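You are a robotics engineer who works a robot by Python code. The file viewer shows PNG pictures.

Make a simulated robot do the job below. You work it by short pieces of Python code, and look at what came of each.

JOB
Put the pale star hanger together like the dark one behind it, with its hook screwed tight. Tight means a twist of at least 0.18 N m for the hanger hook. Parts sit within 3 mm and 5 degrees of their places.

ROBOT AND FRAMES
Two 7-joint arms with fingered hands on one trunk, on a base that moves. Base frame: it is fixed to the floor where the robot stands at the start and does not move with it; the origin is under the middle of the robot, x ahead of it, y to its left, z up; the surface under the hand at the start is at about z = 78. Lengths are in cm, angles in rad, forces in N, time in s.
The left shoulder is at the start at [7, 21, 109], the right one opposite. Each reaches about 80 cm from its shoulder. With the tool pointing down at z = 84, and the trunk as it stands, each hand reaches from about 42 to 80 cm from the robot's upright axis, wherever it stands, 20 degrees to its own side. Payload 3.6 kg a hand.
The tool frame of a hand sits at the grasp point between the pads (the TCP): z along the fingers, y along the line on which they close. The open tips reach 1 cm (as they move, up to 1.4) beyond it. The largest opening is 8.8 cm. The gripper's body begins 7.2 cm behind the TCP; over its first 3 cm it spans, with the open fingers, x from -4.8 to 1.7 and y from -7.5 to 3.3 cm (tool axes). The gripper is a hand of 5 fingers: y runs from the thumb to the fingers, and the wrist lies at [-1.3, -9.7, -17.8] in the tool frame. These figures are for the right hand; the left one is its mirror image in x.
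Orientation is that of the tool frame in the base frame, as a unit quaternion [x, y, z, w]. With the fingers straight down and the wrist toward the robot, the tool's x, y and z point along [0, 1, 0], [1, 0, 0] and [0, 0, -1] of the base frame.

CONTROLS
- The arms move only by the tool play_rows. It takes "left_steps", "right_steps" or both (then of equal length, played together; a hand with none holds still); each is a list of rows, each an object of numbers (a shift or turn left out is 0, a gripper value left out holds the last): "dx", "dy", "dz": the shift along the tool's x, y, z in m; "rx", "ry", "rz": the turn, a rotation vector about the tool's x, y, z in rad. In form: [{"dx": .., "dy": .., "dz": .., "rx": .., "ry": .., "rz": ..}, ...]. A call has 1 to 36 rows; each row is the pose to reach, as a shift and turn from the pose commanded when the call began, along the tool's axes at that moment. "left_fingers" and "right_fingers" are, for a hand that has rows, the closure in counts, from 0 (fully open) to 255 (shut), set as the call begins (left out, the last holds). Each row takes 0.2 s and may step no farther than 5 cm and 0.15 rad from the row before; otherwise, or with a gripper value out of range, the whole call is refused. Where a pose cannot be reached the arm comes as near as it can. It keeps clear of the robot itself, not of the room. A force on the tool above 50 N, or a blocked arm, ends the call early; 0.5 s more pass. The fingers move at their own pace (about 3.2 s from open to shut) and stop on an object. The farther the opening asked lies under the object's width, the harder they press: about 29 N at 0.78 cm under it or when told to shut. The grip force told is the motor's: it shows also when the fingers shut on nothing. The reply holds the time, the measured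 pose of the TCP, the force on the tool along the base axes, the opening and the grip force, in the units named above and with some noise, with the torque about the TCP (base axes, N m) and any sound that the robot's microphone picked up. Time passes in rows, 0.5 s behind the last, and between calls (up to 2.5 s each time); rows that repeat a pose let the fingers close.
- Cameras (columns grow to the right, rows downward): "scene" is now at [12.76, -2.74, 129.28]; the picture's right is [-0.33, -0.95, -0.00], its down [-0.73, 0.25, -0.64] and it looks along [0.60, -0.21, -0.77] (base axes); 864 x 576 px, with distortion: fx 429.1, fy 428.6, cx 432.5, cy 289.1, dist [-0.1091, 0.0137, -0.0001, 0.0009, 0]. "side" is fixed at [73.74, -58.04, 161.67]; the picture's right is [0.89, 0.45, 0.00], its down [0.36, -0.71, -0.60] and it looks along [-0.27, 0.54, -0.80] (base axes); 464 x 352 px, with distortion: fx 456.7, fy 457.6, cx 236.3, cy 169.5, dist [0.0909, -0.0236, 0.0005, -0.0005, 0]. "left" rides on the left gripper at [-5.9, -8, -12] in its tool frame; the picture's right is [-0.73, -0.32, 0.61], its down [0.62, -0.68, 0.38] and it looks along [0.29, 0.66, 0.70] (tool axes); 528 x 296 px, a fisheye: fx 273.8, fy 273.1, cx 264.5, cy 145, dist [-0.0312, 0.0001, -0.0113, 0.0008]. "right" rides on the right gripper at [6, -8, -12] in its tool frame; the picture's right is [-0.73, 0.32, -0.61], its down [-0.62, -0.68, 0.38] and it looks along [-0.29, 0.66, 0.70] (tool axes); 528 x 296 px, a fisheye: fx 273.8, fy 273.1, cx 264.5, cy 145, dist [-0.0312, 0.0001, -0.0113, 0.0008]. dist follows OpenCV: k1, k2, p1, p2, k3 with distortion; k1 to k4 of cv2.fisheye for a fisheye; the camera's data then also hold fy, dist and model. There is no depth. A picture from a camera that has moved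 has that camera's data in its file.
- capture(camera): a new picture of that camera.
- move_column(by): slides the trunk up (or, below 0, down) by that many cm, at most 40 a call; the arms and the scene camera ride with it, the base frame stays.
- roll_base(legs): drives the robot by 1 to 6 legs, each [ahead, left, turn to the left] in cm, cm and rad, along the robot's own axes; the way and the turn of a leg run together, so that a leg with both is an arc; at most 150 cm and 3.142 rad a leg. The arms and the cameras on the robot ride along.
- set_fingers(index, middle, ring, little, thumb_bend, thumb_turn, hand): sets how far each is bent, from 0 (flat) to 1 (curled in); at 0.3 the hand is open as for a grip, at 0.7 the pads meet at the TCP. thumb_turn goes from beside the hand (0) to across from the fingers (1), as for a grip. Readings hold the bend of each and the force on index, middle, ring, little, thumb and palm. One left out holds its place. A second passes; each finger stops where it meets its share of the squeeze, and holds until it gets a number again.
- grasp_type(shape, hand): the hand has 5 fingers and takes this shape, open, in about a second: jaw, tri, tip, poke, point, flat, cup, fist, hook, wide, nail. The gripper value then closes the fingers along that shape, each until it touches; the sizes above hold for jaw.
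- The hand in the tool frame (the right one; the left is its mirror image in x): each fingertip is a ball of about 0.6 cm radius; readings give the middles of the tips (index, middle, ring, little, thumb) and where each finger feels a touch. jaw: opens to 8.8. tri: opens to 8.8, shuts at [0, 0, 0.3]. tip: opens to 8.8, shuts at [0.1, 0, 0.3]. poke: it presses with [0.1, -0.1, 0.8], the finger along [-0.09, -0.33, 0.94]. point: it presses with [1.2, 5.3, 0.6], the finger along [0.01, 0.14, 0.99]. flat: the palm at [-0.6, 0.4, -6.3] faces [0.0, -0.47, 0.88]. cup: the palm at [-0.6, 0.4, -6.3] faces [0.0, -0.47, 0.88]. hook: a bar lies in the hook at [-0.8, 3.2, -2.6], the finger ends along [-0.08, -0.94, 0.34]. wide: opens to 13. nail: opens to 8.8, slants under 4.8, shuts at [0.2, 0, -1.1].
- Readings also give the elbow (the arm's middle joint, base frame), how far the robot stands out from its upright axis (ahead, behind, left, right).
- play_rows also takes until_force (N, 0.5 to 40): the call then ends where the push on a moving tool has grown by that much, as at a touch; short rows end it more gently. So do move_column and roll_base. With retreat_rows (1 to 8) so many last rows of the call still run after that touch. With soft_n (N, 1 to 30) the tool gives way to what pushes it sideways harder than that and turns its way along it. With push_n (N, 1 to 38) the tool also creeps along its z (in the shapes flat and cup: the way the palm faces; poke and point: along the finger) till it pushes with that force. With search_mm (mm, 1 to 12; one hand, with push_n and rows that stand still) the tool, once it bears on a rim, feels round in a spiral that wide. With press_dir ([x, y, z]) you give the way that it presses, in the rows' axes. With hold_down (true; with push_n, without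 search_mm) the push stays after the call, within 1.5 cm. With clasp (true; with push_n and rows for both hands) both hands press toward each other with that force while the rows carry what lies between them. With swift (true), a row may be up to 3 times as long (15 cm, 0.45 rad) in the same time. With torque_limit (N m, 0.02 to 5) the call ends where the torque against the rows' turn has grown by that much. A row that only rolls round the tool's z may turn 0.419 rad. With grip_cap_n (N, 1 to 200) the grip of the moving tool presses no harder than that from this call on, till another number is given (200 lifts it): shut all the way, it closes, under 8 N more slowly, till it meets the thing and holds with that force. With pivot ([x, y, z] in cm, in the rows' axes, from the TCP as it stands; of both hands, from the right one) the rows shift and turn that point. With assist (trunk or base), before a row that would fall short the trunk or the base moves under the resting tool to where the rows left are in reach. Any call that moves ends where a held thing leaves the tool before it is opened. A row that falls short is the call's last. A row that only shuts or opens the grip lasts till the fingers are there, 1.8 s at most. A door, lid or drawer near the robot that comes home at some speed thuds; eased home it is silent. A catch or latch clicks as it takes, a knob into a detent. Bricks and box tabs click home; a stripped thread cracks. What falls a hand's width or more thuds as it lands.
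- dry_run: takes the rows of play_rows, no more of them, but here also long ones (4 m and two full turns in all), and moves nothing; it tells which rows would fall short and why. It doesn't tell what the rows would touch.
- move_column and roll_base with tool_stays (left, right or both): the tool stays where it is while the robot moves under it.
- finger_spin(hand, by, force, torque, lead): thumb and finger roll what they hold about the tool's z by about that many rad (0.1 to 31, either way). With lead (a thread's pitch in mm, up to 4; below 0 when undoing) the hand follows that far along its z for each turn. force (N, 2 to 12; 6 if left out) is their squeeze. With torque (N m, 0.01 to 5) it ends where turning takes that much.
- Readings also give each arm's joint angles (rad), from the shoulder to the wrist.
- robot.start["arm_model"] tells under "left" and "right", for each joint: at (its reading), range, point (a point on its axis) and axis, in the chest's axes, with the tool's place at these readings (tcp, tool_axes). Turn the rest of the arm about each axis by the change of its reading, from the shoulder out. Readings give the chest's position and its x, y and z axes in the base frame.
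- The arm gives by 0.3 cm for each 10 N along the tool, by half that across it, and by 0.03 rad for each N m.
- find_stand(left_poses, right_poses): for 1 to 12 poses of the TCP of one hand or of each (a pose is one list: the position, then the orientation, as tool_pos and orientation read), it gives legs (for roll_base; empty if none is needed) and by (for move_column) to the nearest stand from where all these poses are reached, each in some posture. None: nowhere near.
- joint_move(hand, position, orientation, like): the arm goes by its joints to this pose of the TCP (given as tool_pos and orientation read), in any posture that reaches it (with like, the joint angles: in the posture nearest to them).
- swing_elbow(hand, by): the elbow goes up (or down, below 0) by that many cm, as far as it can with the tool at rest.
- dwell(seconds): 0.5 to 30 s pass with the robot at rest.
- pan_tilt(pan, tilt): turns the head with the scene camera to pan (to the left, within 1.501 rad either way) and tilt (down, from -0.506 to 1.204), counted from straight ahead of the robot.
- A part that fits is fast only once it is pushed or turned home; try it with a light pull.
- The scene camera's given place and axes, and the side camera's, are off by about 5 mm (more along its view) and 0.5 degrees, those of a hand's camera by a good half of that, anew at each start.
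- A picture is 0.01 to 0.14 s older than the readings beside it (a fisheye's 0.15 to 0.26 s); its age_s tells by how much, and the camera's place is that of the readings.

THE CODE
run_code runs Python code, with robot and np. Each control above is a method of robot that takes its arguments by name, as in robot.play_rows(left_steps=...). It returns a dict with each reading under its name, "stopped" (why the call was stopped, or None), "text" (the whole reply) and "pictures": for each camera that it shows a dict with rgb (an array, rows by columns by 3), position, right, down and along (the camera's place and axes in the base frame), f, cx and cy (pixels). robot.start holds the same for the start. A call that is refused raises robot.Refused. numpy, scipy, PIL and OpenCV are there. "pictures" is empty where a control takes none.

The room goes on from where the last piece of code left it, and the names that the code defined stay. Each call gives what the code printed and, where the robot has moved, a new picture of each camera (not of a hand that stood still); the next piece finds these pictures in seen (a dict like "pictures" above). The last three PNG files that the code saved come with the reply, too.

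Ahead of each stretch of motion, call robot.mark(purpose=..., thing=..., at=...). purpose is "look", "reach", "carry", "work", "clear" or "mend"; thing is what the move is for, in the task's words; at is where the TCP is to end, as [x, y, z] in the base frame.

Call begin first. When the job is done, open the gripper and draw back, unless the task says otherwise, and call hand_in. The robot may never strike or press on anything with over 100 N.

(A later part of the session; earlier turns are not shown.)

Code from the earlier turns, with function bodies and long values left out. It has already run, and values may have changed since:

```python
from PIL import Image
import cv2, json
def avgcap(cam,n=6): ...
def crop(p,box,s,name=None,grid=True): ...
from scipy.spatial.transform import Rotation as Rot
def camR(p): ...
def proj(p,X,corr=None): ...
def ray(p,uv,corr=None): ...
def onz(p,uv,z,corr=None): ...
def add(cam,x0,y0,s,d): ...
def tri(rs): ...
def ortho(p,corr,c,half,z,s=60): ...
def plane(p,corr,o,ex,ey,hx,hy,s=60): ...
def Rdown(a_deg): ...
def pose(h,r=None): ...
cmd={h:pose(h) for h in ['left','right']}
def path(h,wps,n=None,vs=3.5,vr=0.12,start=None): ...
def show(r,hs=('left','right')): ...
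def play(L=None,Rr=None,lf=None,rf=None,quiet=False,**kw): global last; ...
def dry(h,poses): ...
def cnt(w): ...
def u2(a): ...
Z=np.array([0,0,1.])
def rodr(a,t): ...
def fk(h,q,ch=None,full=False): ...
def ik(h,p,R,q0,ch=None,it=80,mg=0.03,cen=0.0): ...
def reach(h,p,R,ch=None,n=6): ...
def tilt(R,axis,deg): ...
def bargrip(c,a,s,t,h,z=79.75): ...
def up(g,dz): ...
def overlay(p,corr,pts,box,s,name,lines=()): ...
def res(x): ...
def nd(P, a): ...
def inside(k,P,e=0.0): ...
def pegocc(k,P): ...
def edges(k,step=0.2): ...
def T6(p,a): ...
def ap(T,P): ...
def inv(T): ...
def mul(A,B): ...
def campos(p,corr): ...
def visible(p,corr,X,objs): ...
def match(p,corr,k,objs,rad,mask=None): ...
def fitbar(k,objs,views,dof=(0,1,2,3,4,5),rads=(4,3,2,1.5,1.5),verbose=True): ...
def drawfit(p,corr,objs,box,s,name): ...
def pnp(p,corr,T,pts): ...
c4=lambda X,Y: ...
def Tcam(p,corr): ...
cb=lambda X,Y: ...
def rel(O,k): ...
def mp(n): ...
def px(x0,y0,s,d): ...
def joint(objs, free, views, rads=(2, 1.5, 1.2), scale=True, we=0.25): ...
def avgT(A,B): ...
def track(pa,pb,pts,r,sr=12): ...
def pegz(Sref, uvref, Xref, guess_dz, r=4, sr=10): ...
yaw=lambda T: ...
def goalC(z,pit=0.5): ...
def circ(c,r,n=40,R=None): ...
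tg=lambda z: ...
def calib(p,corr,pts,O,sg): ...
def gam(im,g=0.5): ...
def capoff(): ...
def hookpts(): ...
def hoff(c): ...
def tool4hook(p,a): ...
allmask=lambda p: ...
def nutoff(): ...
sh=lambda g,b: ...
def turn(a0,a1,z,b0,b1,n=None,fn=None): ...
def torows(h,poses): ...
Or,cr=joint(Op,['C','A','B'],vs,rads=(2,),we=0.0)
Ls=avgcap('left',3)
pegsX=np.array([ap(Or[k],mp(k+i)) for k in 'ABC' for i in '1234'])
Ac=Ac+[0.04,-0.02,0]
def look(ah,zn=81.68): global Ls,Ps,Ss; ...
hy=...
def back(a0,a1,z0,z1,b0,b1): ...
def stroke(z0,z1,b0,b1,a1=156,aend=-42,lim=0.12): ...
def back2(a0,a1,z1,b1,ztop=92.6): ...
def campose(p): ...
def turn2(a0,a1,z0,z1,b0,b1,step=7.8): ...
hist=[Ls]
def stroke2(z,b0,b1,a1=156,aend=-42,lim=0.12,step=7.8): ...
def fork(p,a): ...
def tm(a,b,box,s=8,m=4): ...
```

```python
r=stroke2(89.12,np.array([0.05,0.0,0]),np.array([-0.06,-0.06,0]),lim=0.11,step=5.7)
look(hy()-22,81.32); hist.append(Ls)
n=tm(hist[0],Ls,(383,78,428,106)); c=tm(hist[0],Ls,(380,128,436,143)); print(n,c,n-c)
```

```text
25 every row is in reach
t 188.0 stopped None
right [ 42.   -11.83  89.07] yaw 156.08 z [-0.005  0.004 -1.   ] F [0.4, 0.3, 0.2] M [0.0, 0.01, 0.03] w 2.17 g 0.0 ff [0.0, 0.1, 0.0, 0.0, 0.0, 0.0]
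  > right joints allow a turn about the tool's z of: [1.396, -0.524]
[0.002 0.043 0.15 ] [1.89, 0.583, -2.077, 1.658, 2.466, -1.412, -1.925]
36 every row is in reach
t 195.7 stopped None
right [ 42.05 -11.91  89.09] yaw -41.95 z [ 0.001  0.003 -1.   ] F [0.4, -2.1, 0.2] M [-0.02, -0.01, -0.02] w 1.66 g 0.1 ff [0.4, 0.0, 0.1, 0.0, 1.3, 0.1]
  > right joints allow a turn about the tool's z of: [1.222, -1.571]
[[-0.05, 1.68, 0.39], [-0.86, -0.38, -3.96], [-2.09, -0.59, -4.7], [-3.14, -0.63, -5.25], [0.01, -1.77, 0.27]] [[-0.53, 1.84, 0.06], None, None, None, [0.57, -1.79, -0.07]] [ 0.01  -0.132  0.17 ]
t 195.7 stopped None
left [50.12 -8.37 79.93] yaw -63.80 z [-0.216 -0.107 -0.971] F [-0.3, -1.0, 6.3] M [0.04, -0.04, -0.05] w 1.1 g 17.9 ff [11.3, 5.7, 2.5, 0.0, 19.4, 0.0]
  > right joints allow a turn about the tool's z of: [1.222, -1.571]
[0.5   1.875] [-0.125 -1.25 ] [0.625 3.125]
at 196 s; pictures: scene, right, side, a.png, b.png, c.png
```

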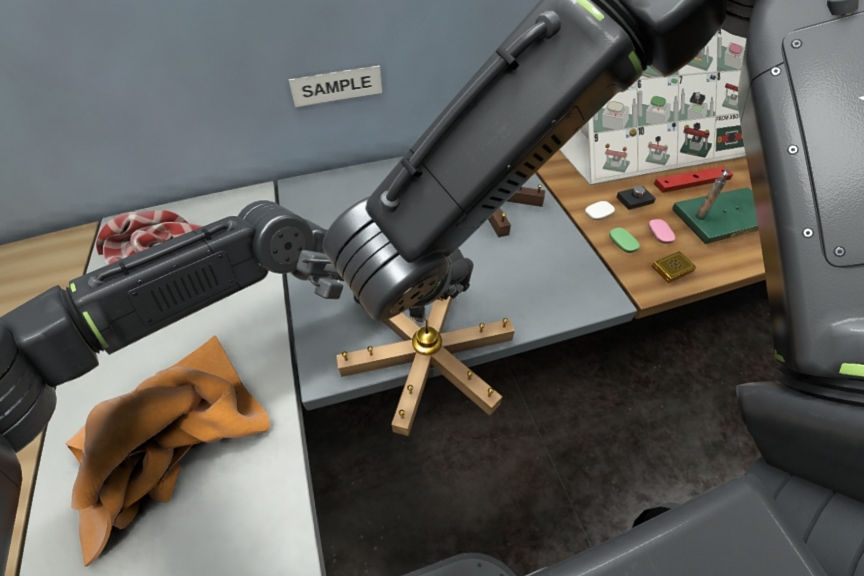

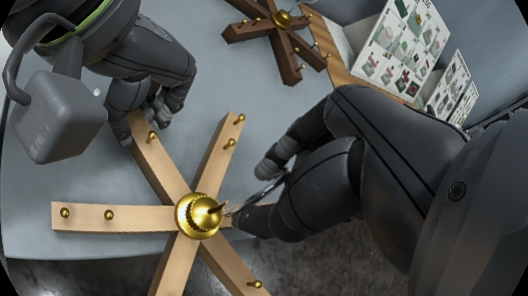

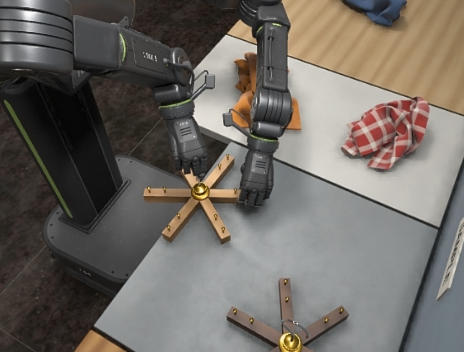

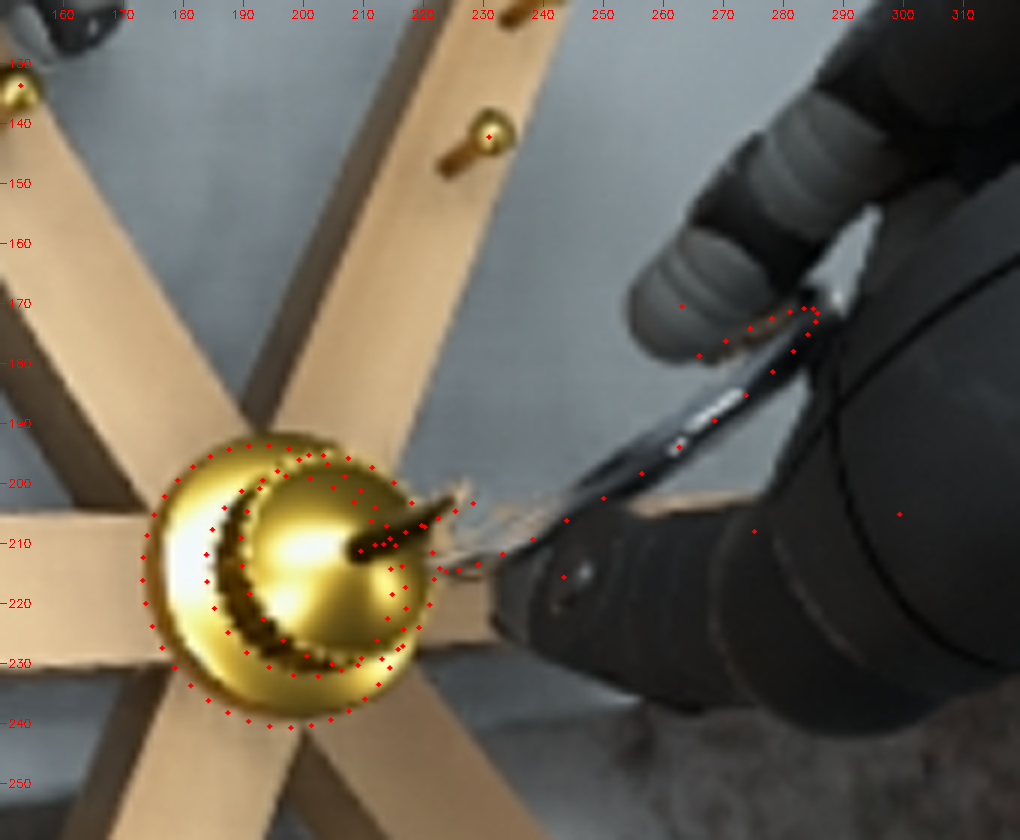

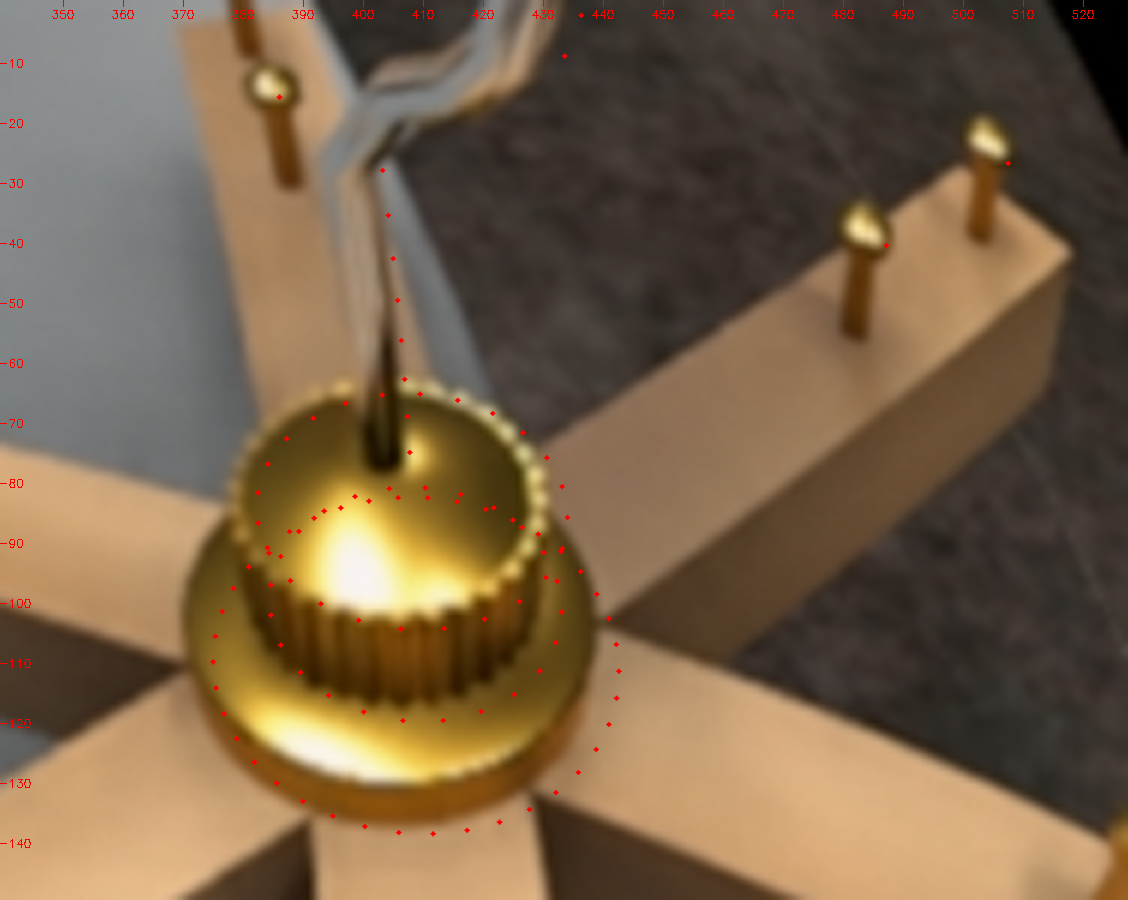

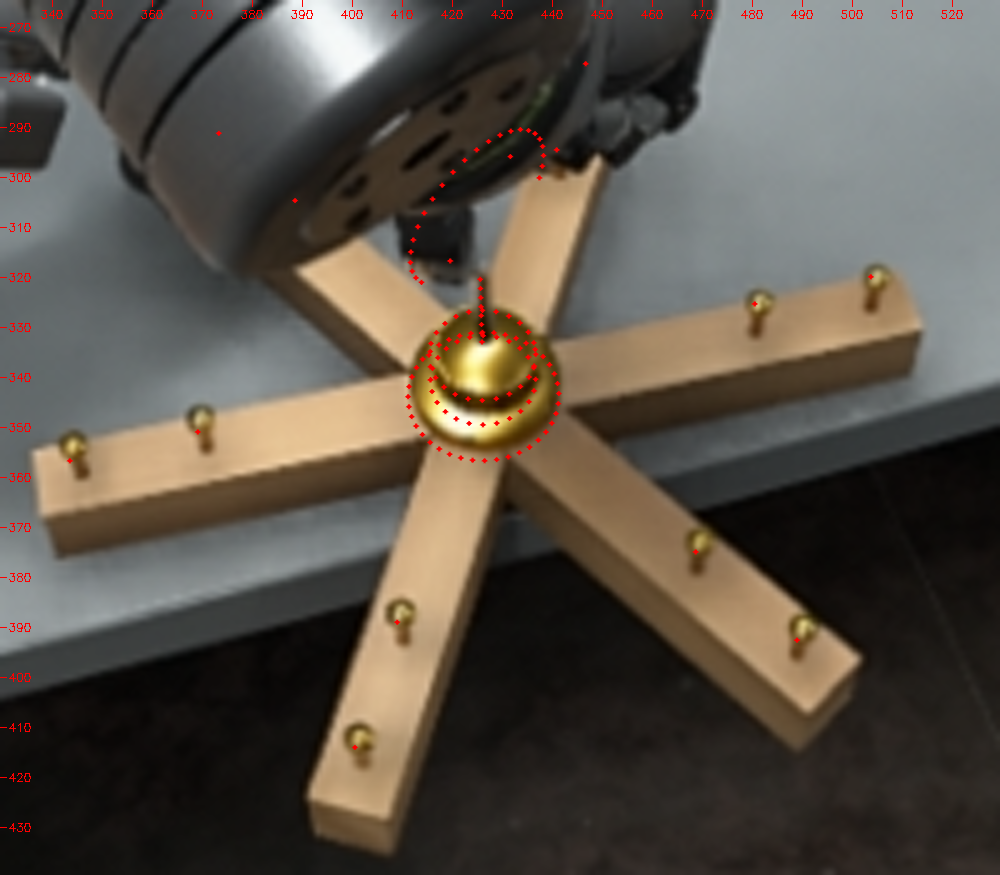

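```python
dA=np.array([0.05,-0.06,0]); Ac=Ac+dA; pegsX=pegsX+dA
r=stroke2(89.07,np.array([0.03,0.03,0]),np.array([-0.1,-0.02,0]),lim=0.11,step=5.7)
look(hy()-22,81.27); hist.append(Ls)
n=tm(hist[0],Ls,(383,78,428,106),m=6); c=tm(hist[0],Ls,(380,128,436,143),m=6); print(n,c,n-c)
```

```text
25 every row is in reach
t 201.3 stopped None
right [ 42.   -11.7   88.92] yaw 155.92 z [-0.005  0.004 -1.   ] F [-0.7, 0.4, 0.1] M [0.0, 0.02, -0.01] w 2.38 g 0.0 ff [0.1, 0.1, 0.0, 0.0, 0.0, 0.1]
  > right joints allow a turn about the tool's z of: [1.396, -0.524]
[ 0.155 -0.08   0.049] [1.881, 0.586, -2.068, 1.662, 2.457, -1.41, -1.916]
36 every row is in reach
t 209.0 stopped None
right [ 41.97 -11.96  88.89] yaw -42.10 z [ 0.002  0.005 -1.   ] F [-0.3, -0.2, 0.0] M [-0.03, -0.01, 0.06] w 2.18 g 0.0 ff [1.8, 0.1, 0.1, 0.0, 2.3, 0.0]
  > right joints allow a turn about the tool's z of: [1.222, -1.571]
[[-0.02, 1.7, 0.35], [-0.74, -0.34, -3.91], [-2.09, -0.59, -4.7], [-3.14, -0.63, -5.25], [-0.04, -1.73, 0.29]] [[-0.5, 1.74, 0.41], None, None, None, [0.5, -1.93, -0.21]] [ 0.09  -0.029  0.021]
t 209.0 stopped None
left [50.15 -8.35 79.91] yaw -63.68 z [-0.213 -0.107 -0.971] F [-0.7, -1.1, 7.4] M [0.03, 0.05, -0.11] w 1.09 g 17.7 ff [10.3, 6.5, 2.9, 0.0, 18.9, 0.0]
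  > right joints allow a turn about the tool's z of: [1.222, -1.571]
[2.25  2.125] [ 1.25  -1.625] [1.   3.75]
at 209 s; pictures: scene, right, side, a.png, b.png, c.png
```

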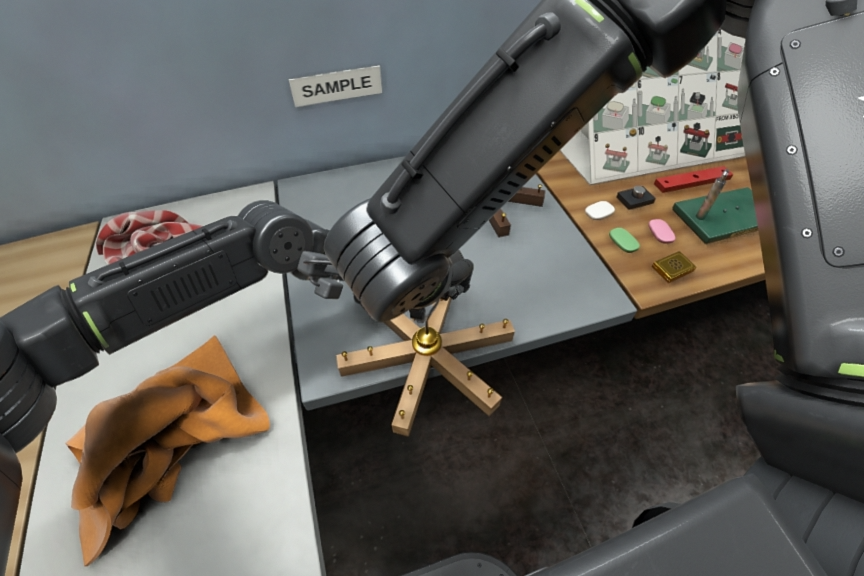

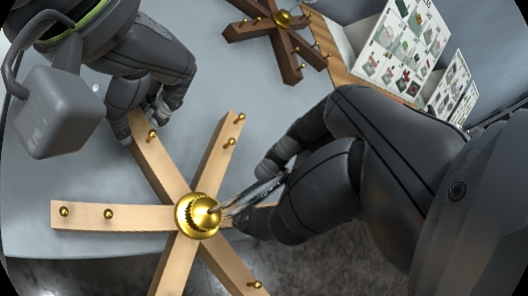

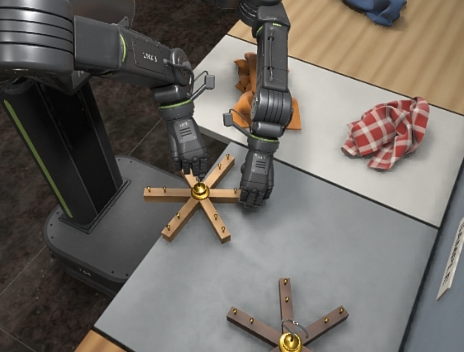

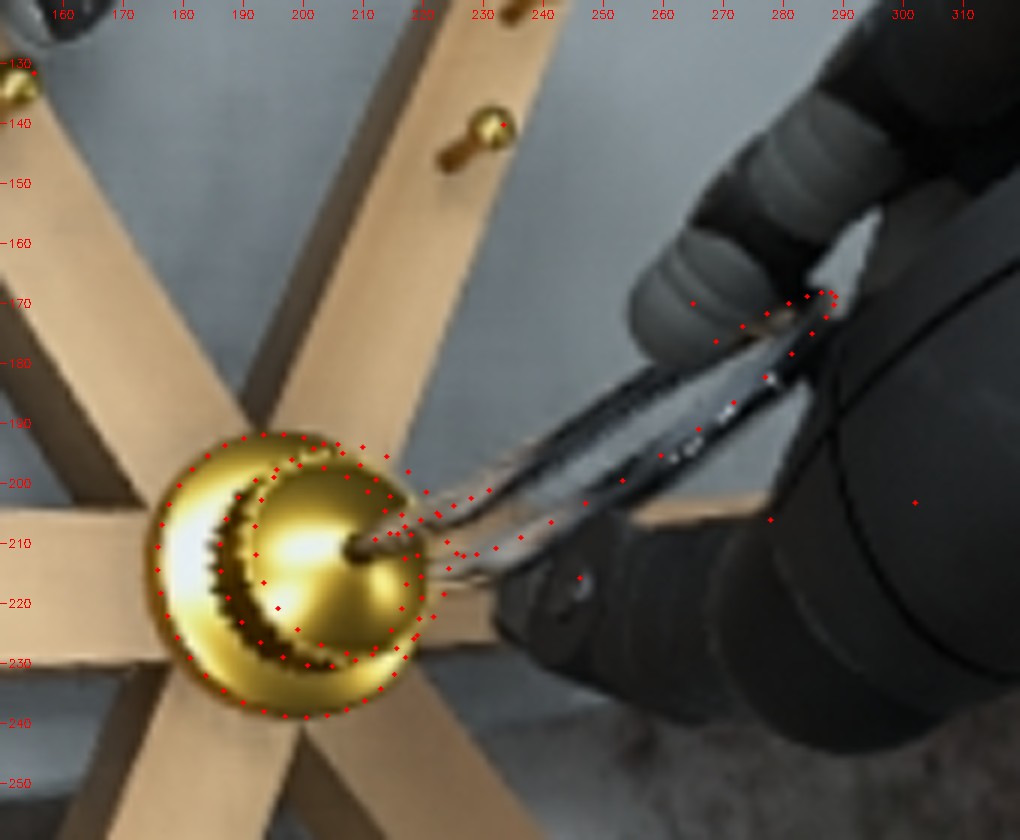

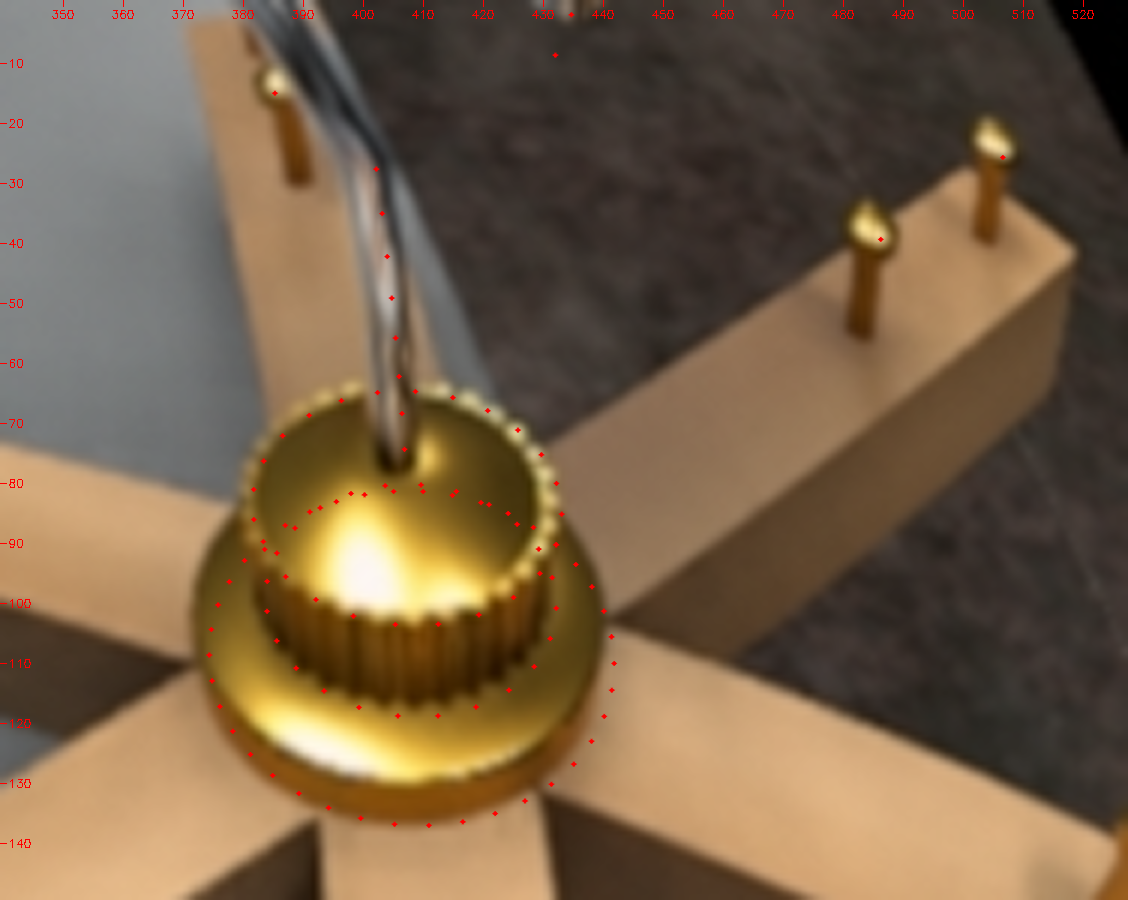

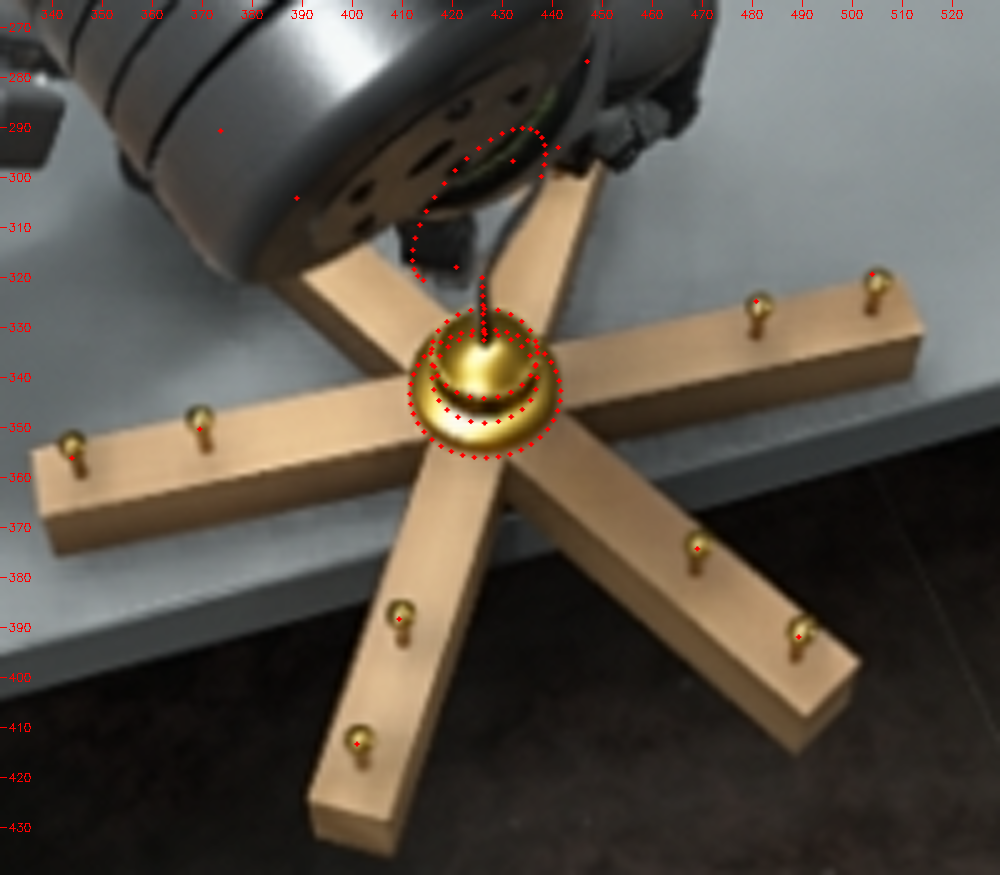

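```python
z=89.03; b0=np.array([0.03,-0.02,0])
ok=False
for k in range(2):
    Q=back2(hy(),156,z,b0,ztop=z+3.3); d=robot.dry_run(right_steps=torows('right',Q)); print(len(Q),d['text'].split('\n')[0])
    if 'every row' not in d['text']: break
    if k==0: robot.mark(purpose='reach',thing='hanger hook, for the tightening stroke',at=list(map(float,Q[-1][0])))
    r=play(Rr=Q); print(hoff(Ac+(z-0.2)*Z),r['right_joint angles'])
    if not (r['stopped'] and 'held thing left' in r['text'] and hy()<15):
        ok=not (r['stopped'] or max(r['right_finger forces'])>1.5 or 'out of reach' in r['text']); break
if ok:
    angs=[153,148,143,139]+list(np.arange(136.5,76,-2.5))
    Q=[sh(fork(Ac+z*Z,a),b0+(np.array([-0.1,-0.02,0])-b0)*(156-a)/198) for a in angs]; Q+= [Q[-1]]*3
    d=robot.dry_run(right_steps=torows('right',Q)); print(len(Q),d['text'].split('\n')[0])
    if 'every row' in d['text']:
        robot.mark(purpose='work',thing='hanger hook, screwed tight',at=list(map(float,Q[-1][0])))
        r=play(Rr=Q,torque_limit=0.19); print(r['right_fingertips'],r.get('right_touch'),hoff(Ac+(z-0.2)*Z)); show(r,['left'])
look(hy()-22,81.26)
```

```text
25 every row is in reach
t 214.4 stopped None
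right [ 42.14 -11.73  89.02] yaw 156.08 z [ 0.     0.007 -1.   ] F [0.9, 0.0, -0.1] M [-0.02, 0.0, -0.02] w 2.18 g 0.0 ff [0.0, 0.1, 0.1, 0.1, 0.1, 0.0]
  > right joints allow a turn about the tool's z of: [1.396, -0.524]
[0.186 0.061 0.189] [1.892, 0.583, -2.08, 1.658, 2.468, -1.407, -1.929]
32 every row is in reach
t 221.2 stopped stopped in row 17 (right hand): the torque grew by the amount asked; the commanded pose is now the measured one
right [ 41.92 -11.92  88.86] yaw 109.34 z [-0.003  0.004 -1.   ] F [0.5, -0.9, 0.1] M [0.0, 0.04, 0.16] w 2.4 g 0.0 ff [4.7, 0.0, 0.1, 0.0, 5.0, 0.0]
  > right joints allow a turn about the tool's z of: [0.698, -1.396]
  > stopped in row 17 (right hand): the torque grew by the amount asked; the commanded pose is now the measured one
[[-0.06, 1.68, 0.18], [-0.74, -0.34, -3.91], [-2.09, -0.59, -4.7], [-3.14, -0.63, -5.25], [0.03, -1.65, 0.28]] [[-0.43, 1.91, 0.32], None, None, None, [0.35, -1.75, -0.04]] [-0.1    0.014  0.03 ]
t 221.2 stopped stopped in row 17 (right hand): the torque grew by the amount asked; the commanded pose is now the measured one
left [50.28 -8.44 79.81] yaw -63.78 z [-0.215 -0.109 -0.97 ] F [0.9, 0.7, 7.2] M [0.0, 0.04, -0.06] w 1.05 g 18.2 ff [10.7, 6.3, 2.3, 0.0, 19.3, 0.0]
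  > right joints allow a turn about the tool's z of: [0.698, -1.396]
  > stopped in row 17 (right hand): the torque grew by the amount asked; the commanded pose is now the measured one
at 221 s; pictures: scene, right, side, a.png, b.png, c.png
```

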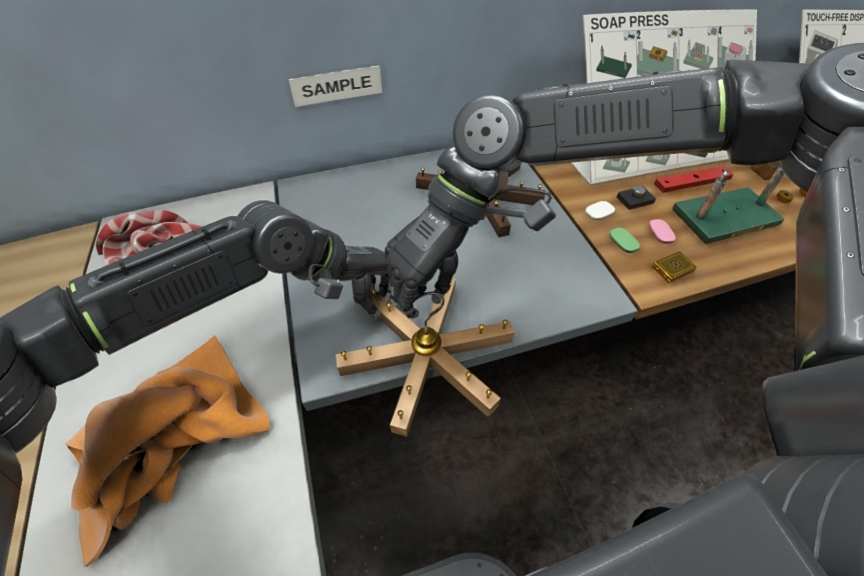

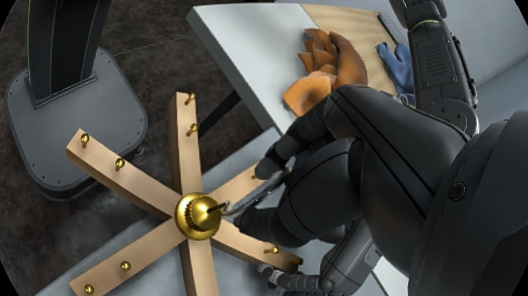

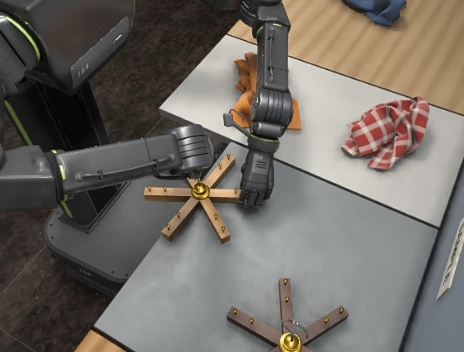

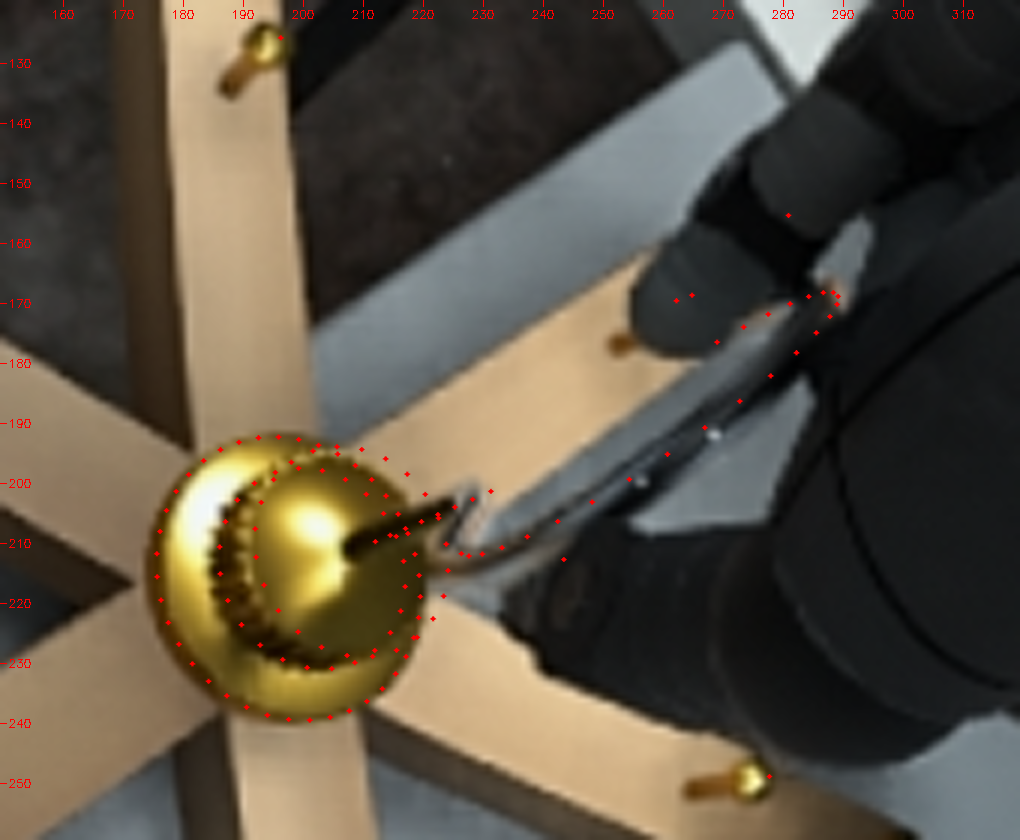

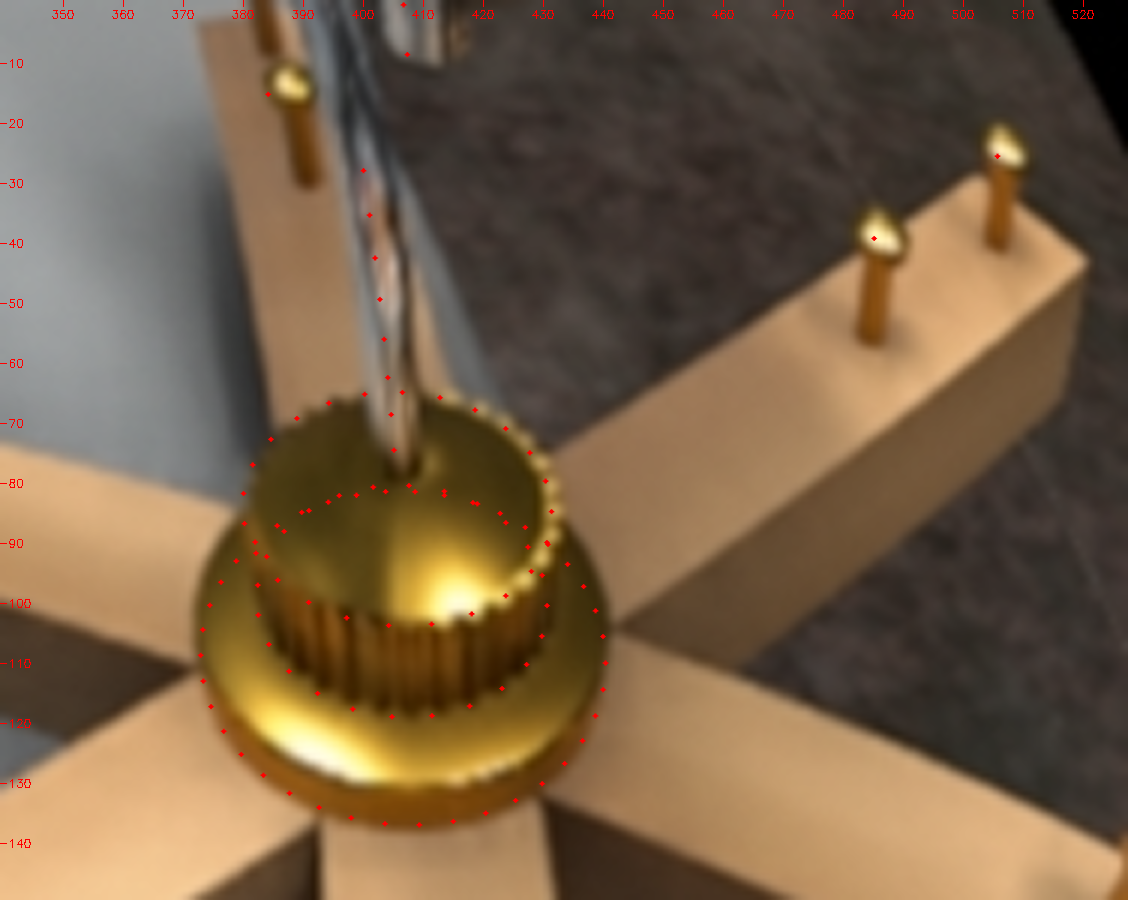

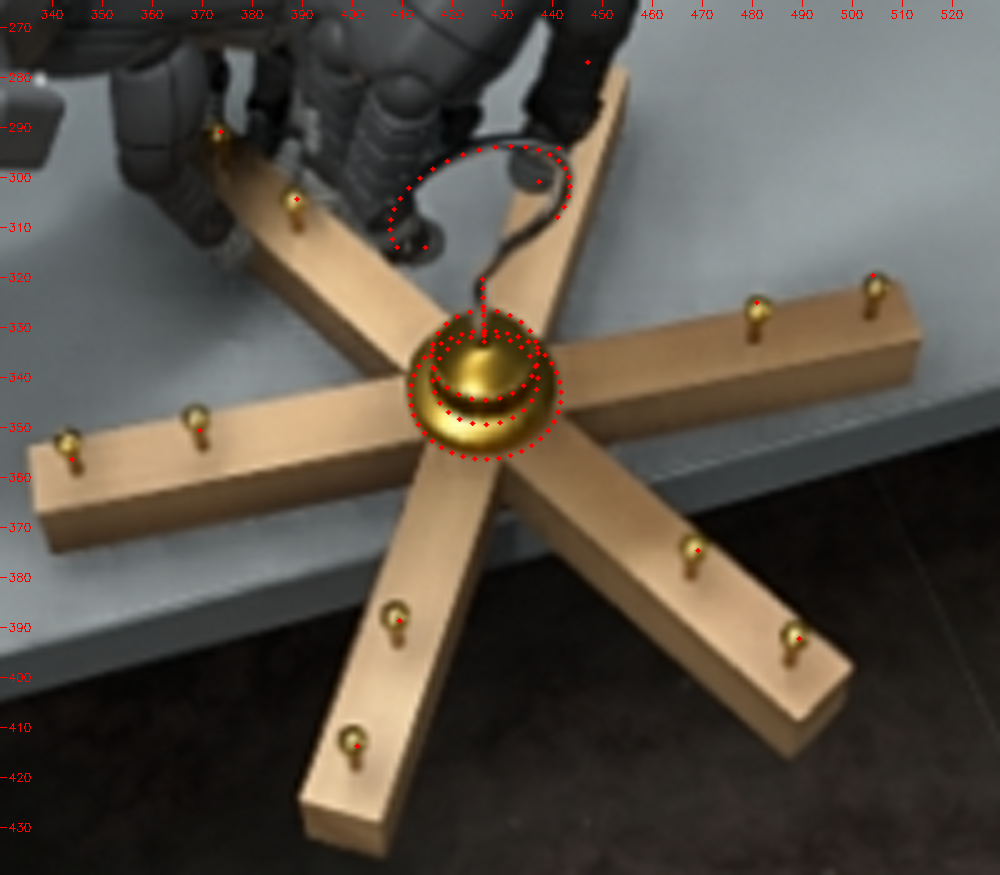

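```python
p0,R0=cmd['right']
Q=[(p0,Rot.from_euler('z',-a,degrees=True)*R0) for a in list(np.arange(2,22.1,2))+[22]*4]
d=robot.dry_run(right_steps=torows('right',Q)); print(len(Q),d['text'].split('\n')[0])
robot.mark(purpose='work',thing='hanger hook, screwed tight',at=list(map(float,p0)))
r=play(Rr=Q,torque_limit=0.16); print(r['right_fingertips'],r.get('right_touch'),hoff(Ac+88.8*Z)); print(r['text'])
look(hy()-20,81.25)
```

```text
15 every row is in reach
t 224.6 stopped stopped in row 9 (right hand): the torque grew by the amount asked; the commanded pose is now the measured one
right [ 41.95 -11.83  88.93] yaw 93.44 z [ 0.002  0.008 -1.   ] F [-0.4, 1.1, 0.8] M [0.02, 0.07, 0.31] w 2.31 g 0.0 ff [8.3, 0.0, 0.0, 0.0, 8.4, 0.0]
  > right joints allow a turn about the tool's z of: [0.349, -1.571]
  > stopped in row 9 (right hand): the torque grew by the amount asked; the commanded pose is now the measured one
[[-0.06, 1.68, 0.18], [-0.78, -0.41, -4.03], [-2.09, -0.59, -4.7], [-3.14, -0.63, -5.25], [0.03, -1.65, 0.28]] [[-0.37, 1.91, 0.34], None, None, None, [0.42, -1.82, -0.16]] [-0.056 -0.048  0.13 ]
time: 224.6
left_tool_pos: [50.28, -8.45, 79.81]
left_orientation: [0.967, 0.225, -0.118, 0.029]
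left_contact_force: [1.9, 0.4, 6.5]
left_still pressing with: 7
left_moment: [0.02, 0.03, -0.1]
left_width: 1.06
left_gripper_force: 17.8
left_shape: jaw
left_bend: [0.66, 0.67, 0.66, 0.71, 0.59, 1.0]
left_finger forces: [10.5, 6.6, 2.4, 0.0, 19.0, 0.0]
left_fingertips: [[-0.59, 0.86, 0.48], [0.93, 1.07, 0.25], [2.38, 1.03, 0.03], [3.51, 0.53, -1.1], [-0.05, -1.76, 0.19]]
left_touch: [[-0.47, 0.56, 0.41], [0.87, 0.72, 0.25], [2.43, 0.63, 0.07], -, [-0.18, -1.38, 0.26]]
left_joint angles: [1.328, 0.318, -1.607, 1.447, 1.597, -0.78, 0.0]
left_elbow: [35.98, 27.72, 101.46]
right_tool_pos: [41.95, -11.83, 88.93]
right_orientation: [-0.03, 1.0, 0.004, 0.001]
right_contact_force: [-0.4, 1.1, 0.8]
right_moment: [0.02, 0.07, 0.31]
right_width: 2.31
right_gripper_force: 0.0
right_shape: tip
right_bend: [0.6, 0.93, 0.95, 0.97, 0.6, 1.0]
right_finger forces: [8.3, 0.0, 0.0, 0.0, 8.4, 0.0]
right_fingertips: [[-0.06, 1.68, 0.18], [-0.78, -0.41, -4.03], [-2.09, -0.59, -4.7], [-3.14, -0.63, -5.25], [0.03, -1.65, 0.28]]
right_touch: [[-0.37, 1.91, 0.34], -, -, -, [0.42, -1.82, -0.16]]
right_joint angles: [2.002, 0.904, -2.168, 2.033, 2.231, -0.744, -0.909]
right_elbow: [26.45, -43.58, 116.07]
right joints allow a turn about the tool's z of: [0.349, -1.571]
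trunk travel left (down, up): [-62.4, 31.6]
robot x, y, heading: [0.38, -0.01, 0.003]
stands out: [57.1, 26.7, 34.2, 51.2]
chest position: [0.22, -0.06, 108.95]
chest axes: [[1.0, 0.0, -0.0026], [0.0, 1.0, 0.0004], [0.0026, -0.0004, 1.0]]
head pan, tilt: [-0.333, 0.88]
stopped in row 9 (right hand): the torque grew by the amount asked; the commanded pose is now the measured one
at 225 s; pictures: scene, right, side, a.png, b.png, c.png
```

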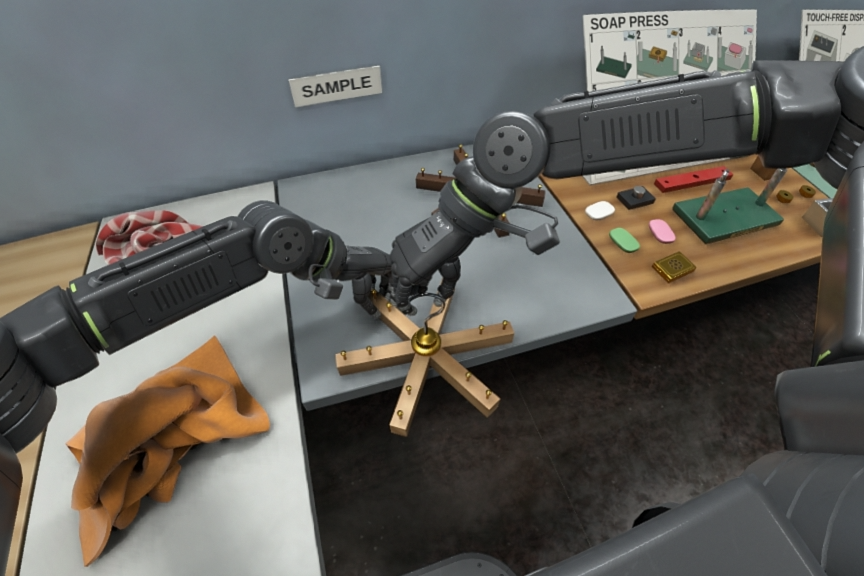

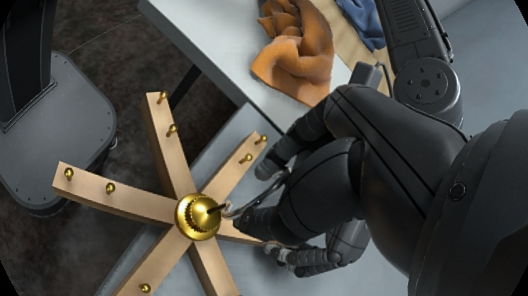

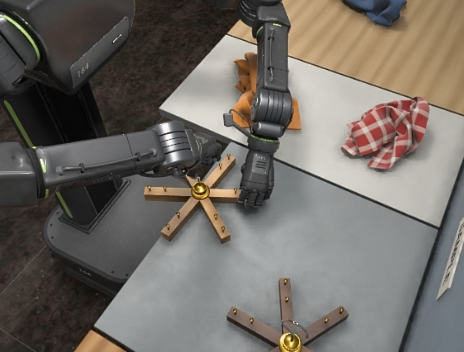

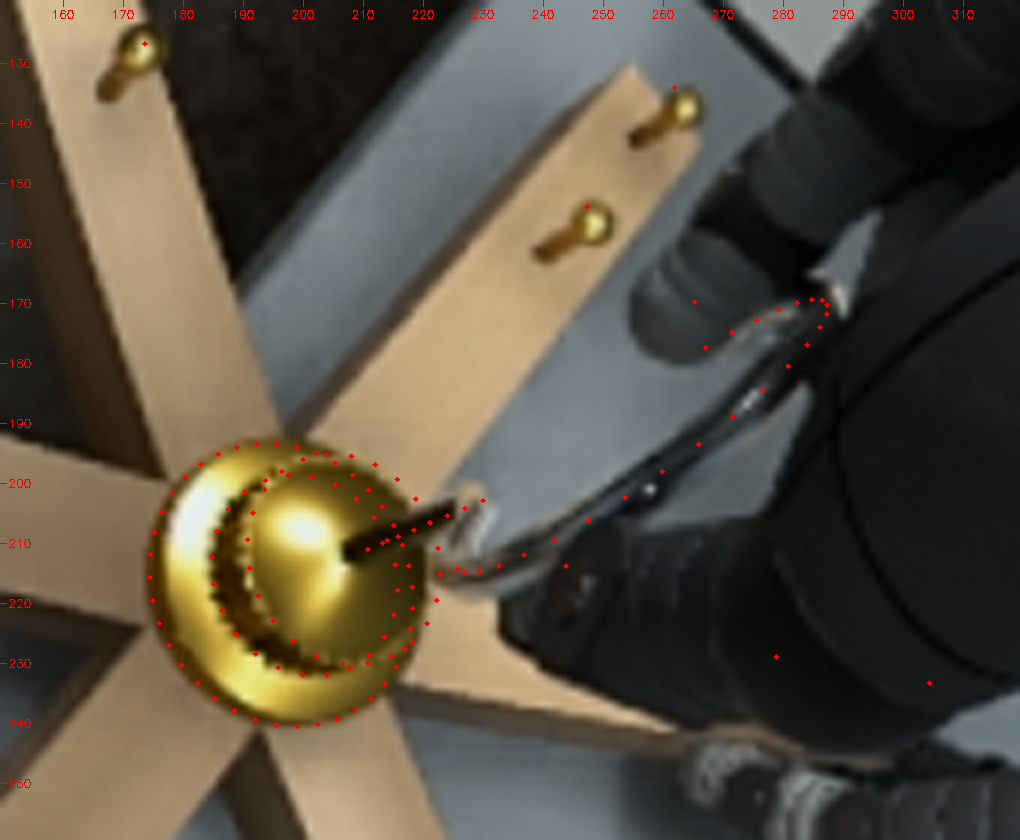

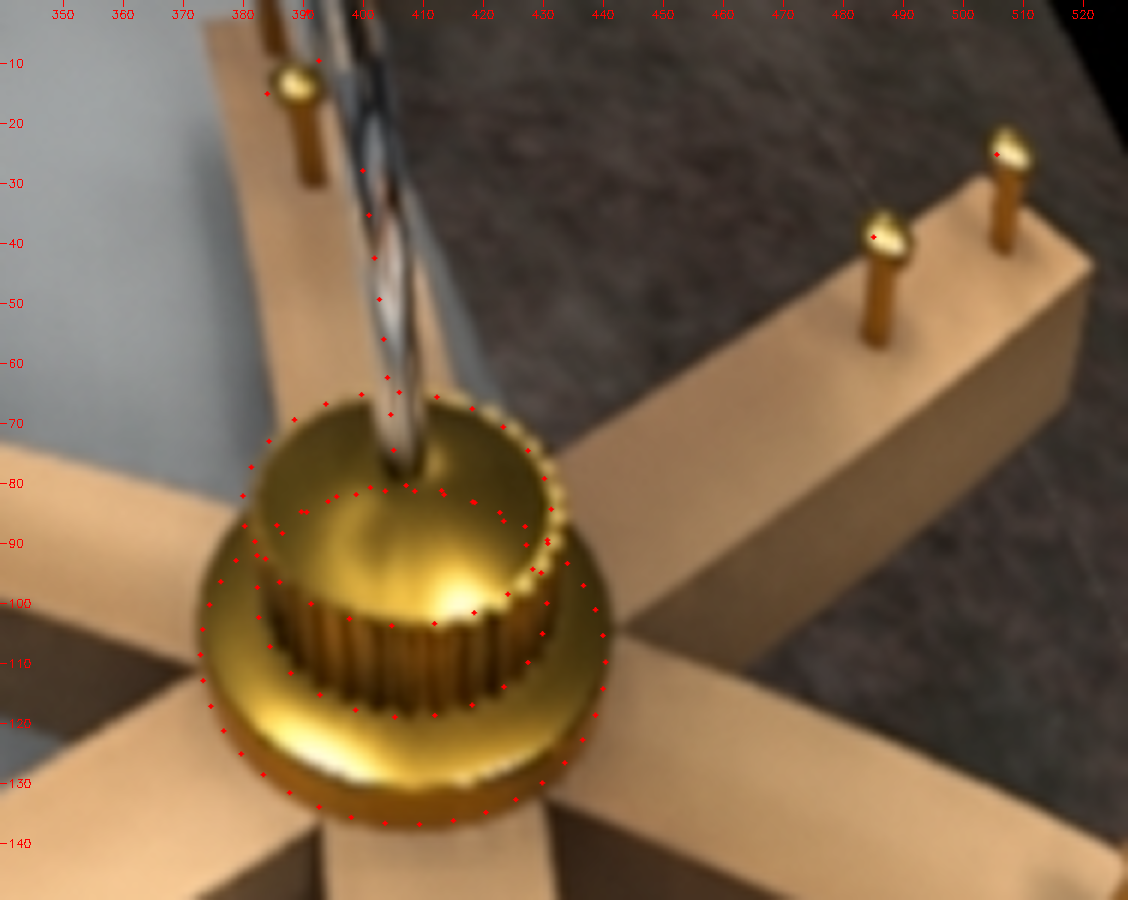

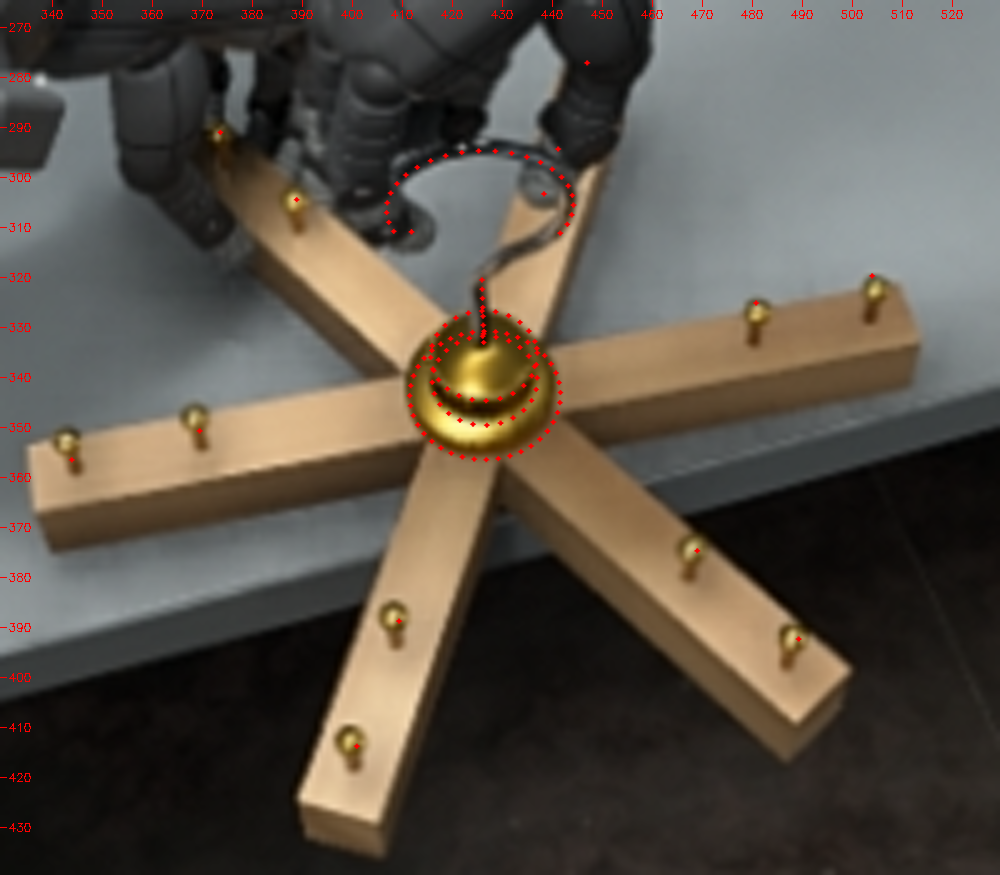

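```python
p0,R0=cmd['right']
rz=lambda a:Rot.from_euler('z',a,degrees=True)
Q=[(p0+h*Z,rz(a)*R0) for a,h in [(3,0),(8,0),(13,0.05),(17,0.4),(19,1.2),(20,2.4),(20,3.8),(20,5.2),(20,6.2)]]
d=robot.dry_run(right_steps=torows('right',Q)); print(len(Q),d['text'].split('\n')[0])
if 'every row' in d['text']:
    robot.mark(purpose='clear',thing='hanger hook',at=list(map(float,Q[-1][0])))
    r=play(Rr=Q,rf=cnt(3.0)); show(r,['left'])
look(75,81.25)
```

```text
9 every row is in reach
t 226.8 stopped None
right [ 41.98 -11.86  95.28] yaw 112.85 z [ 0.006  0.011 -1.   ] F [0.3, 0.0, 1.1] M [0.01, -0.04, 0.0] w 3.32 g 0.0 ff [0.1, 0.0, 0.0, 0.1, 0.0, 0.1]
  > right joints allow a turn about the tool's z of: [1.047, -0.873]
t 226.8 stopped None
left [50.25 -8.46 79.81] yaw -63.78 z [-0.215 -0.109 -0.97 ] F [1.4, 0.5, 5.7] M [0.01, 0.03, -0.09] w 1.06 g 18.3 ff [10.3, 6.2, 2.2, 0.1, 19.0, 0.0]
  > right joints allow a turn about the tool's z of: [1.047, -0.873]
at 227 s; pictures: scene, right, side, a.png, b.png, c.png
```

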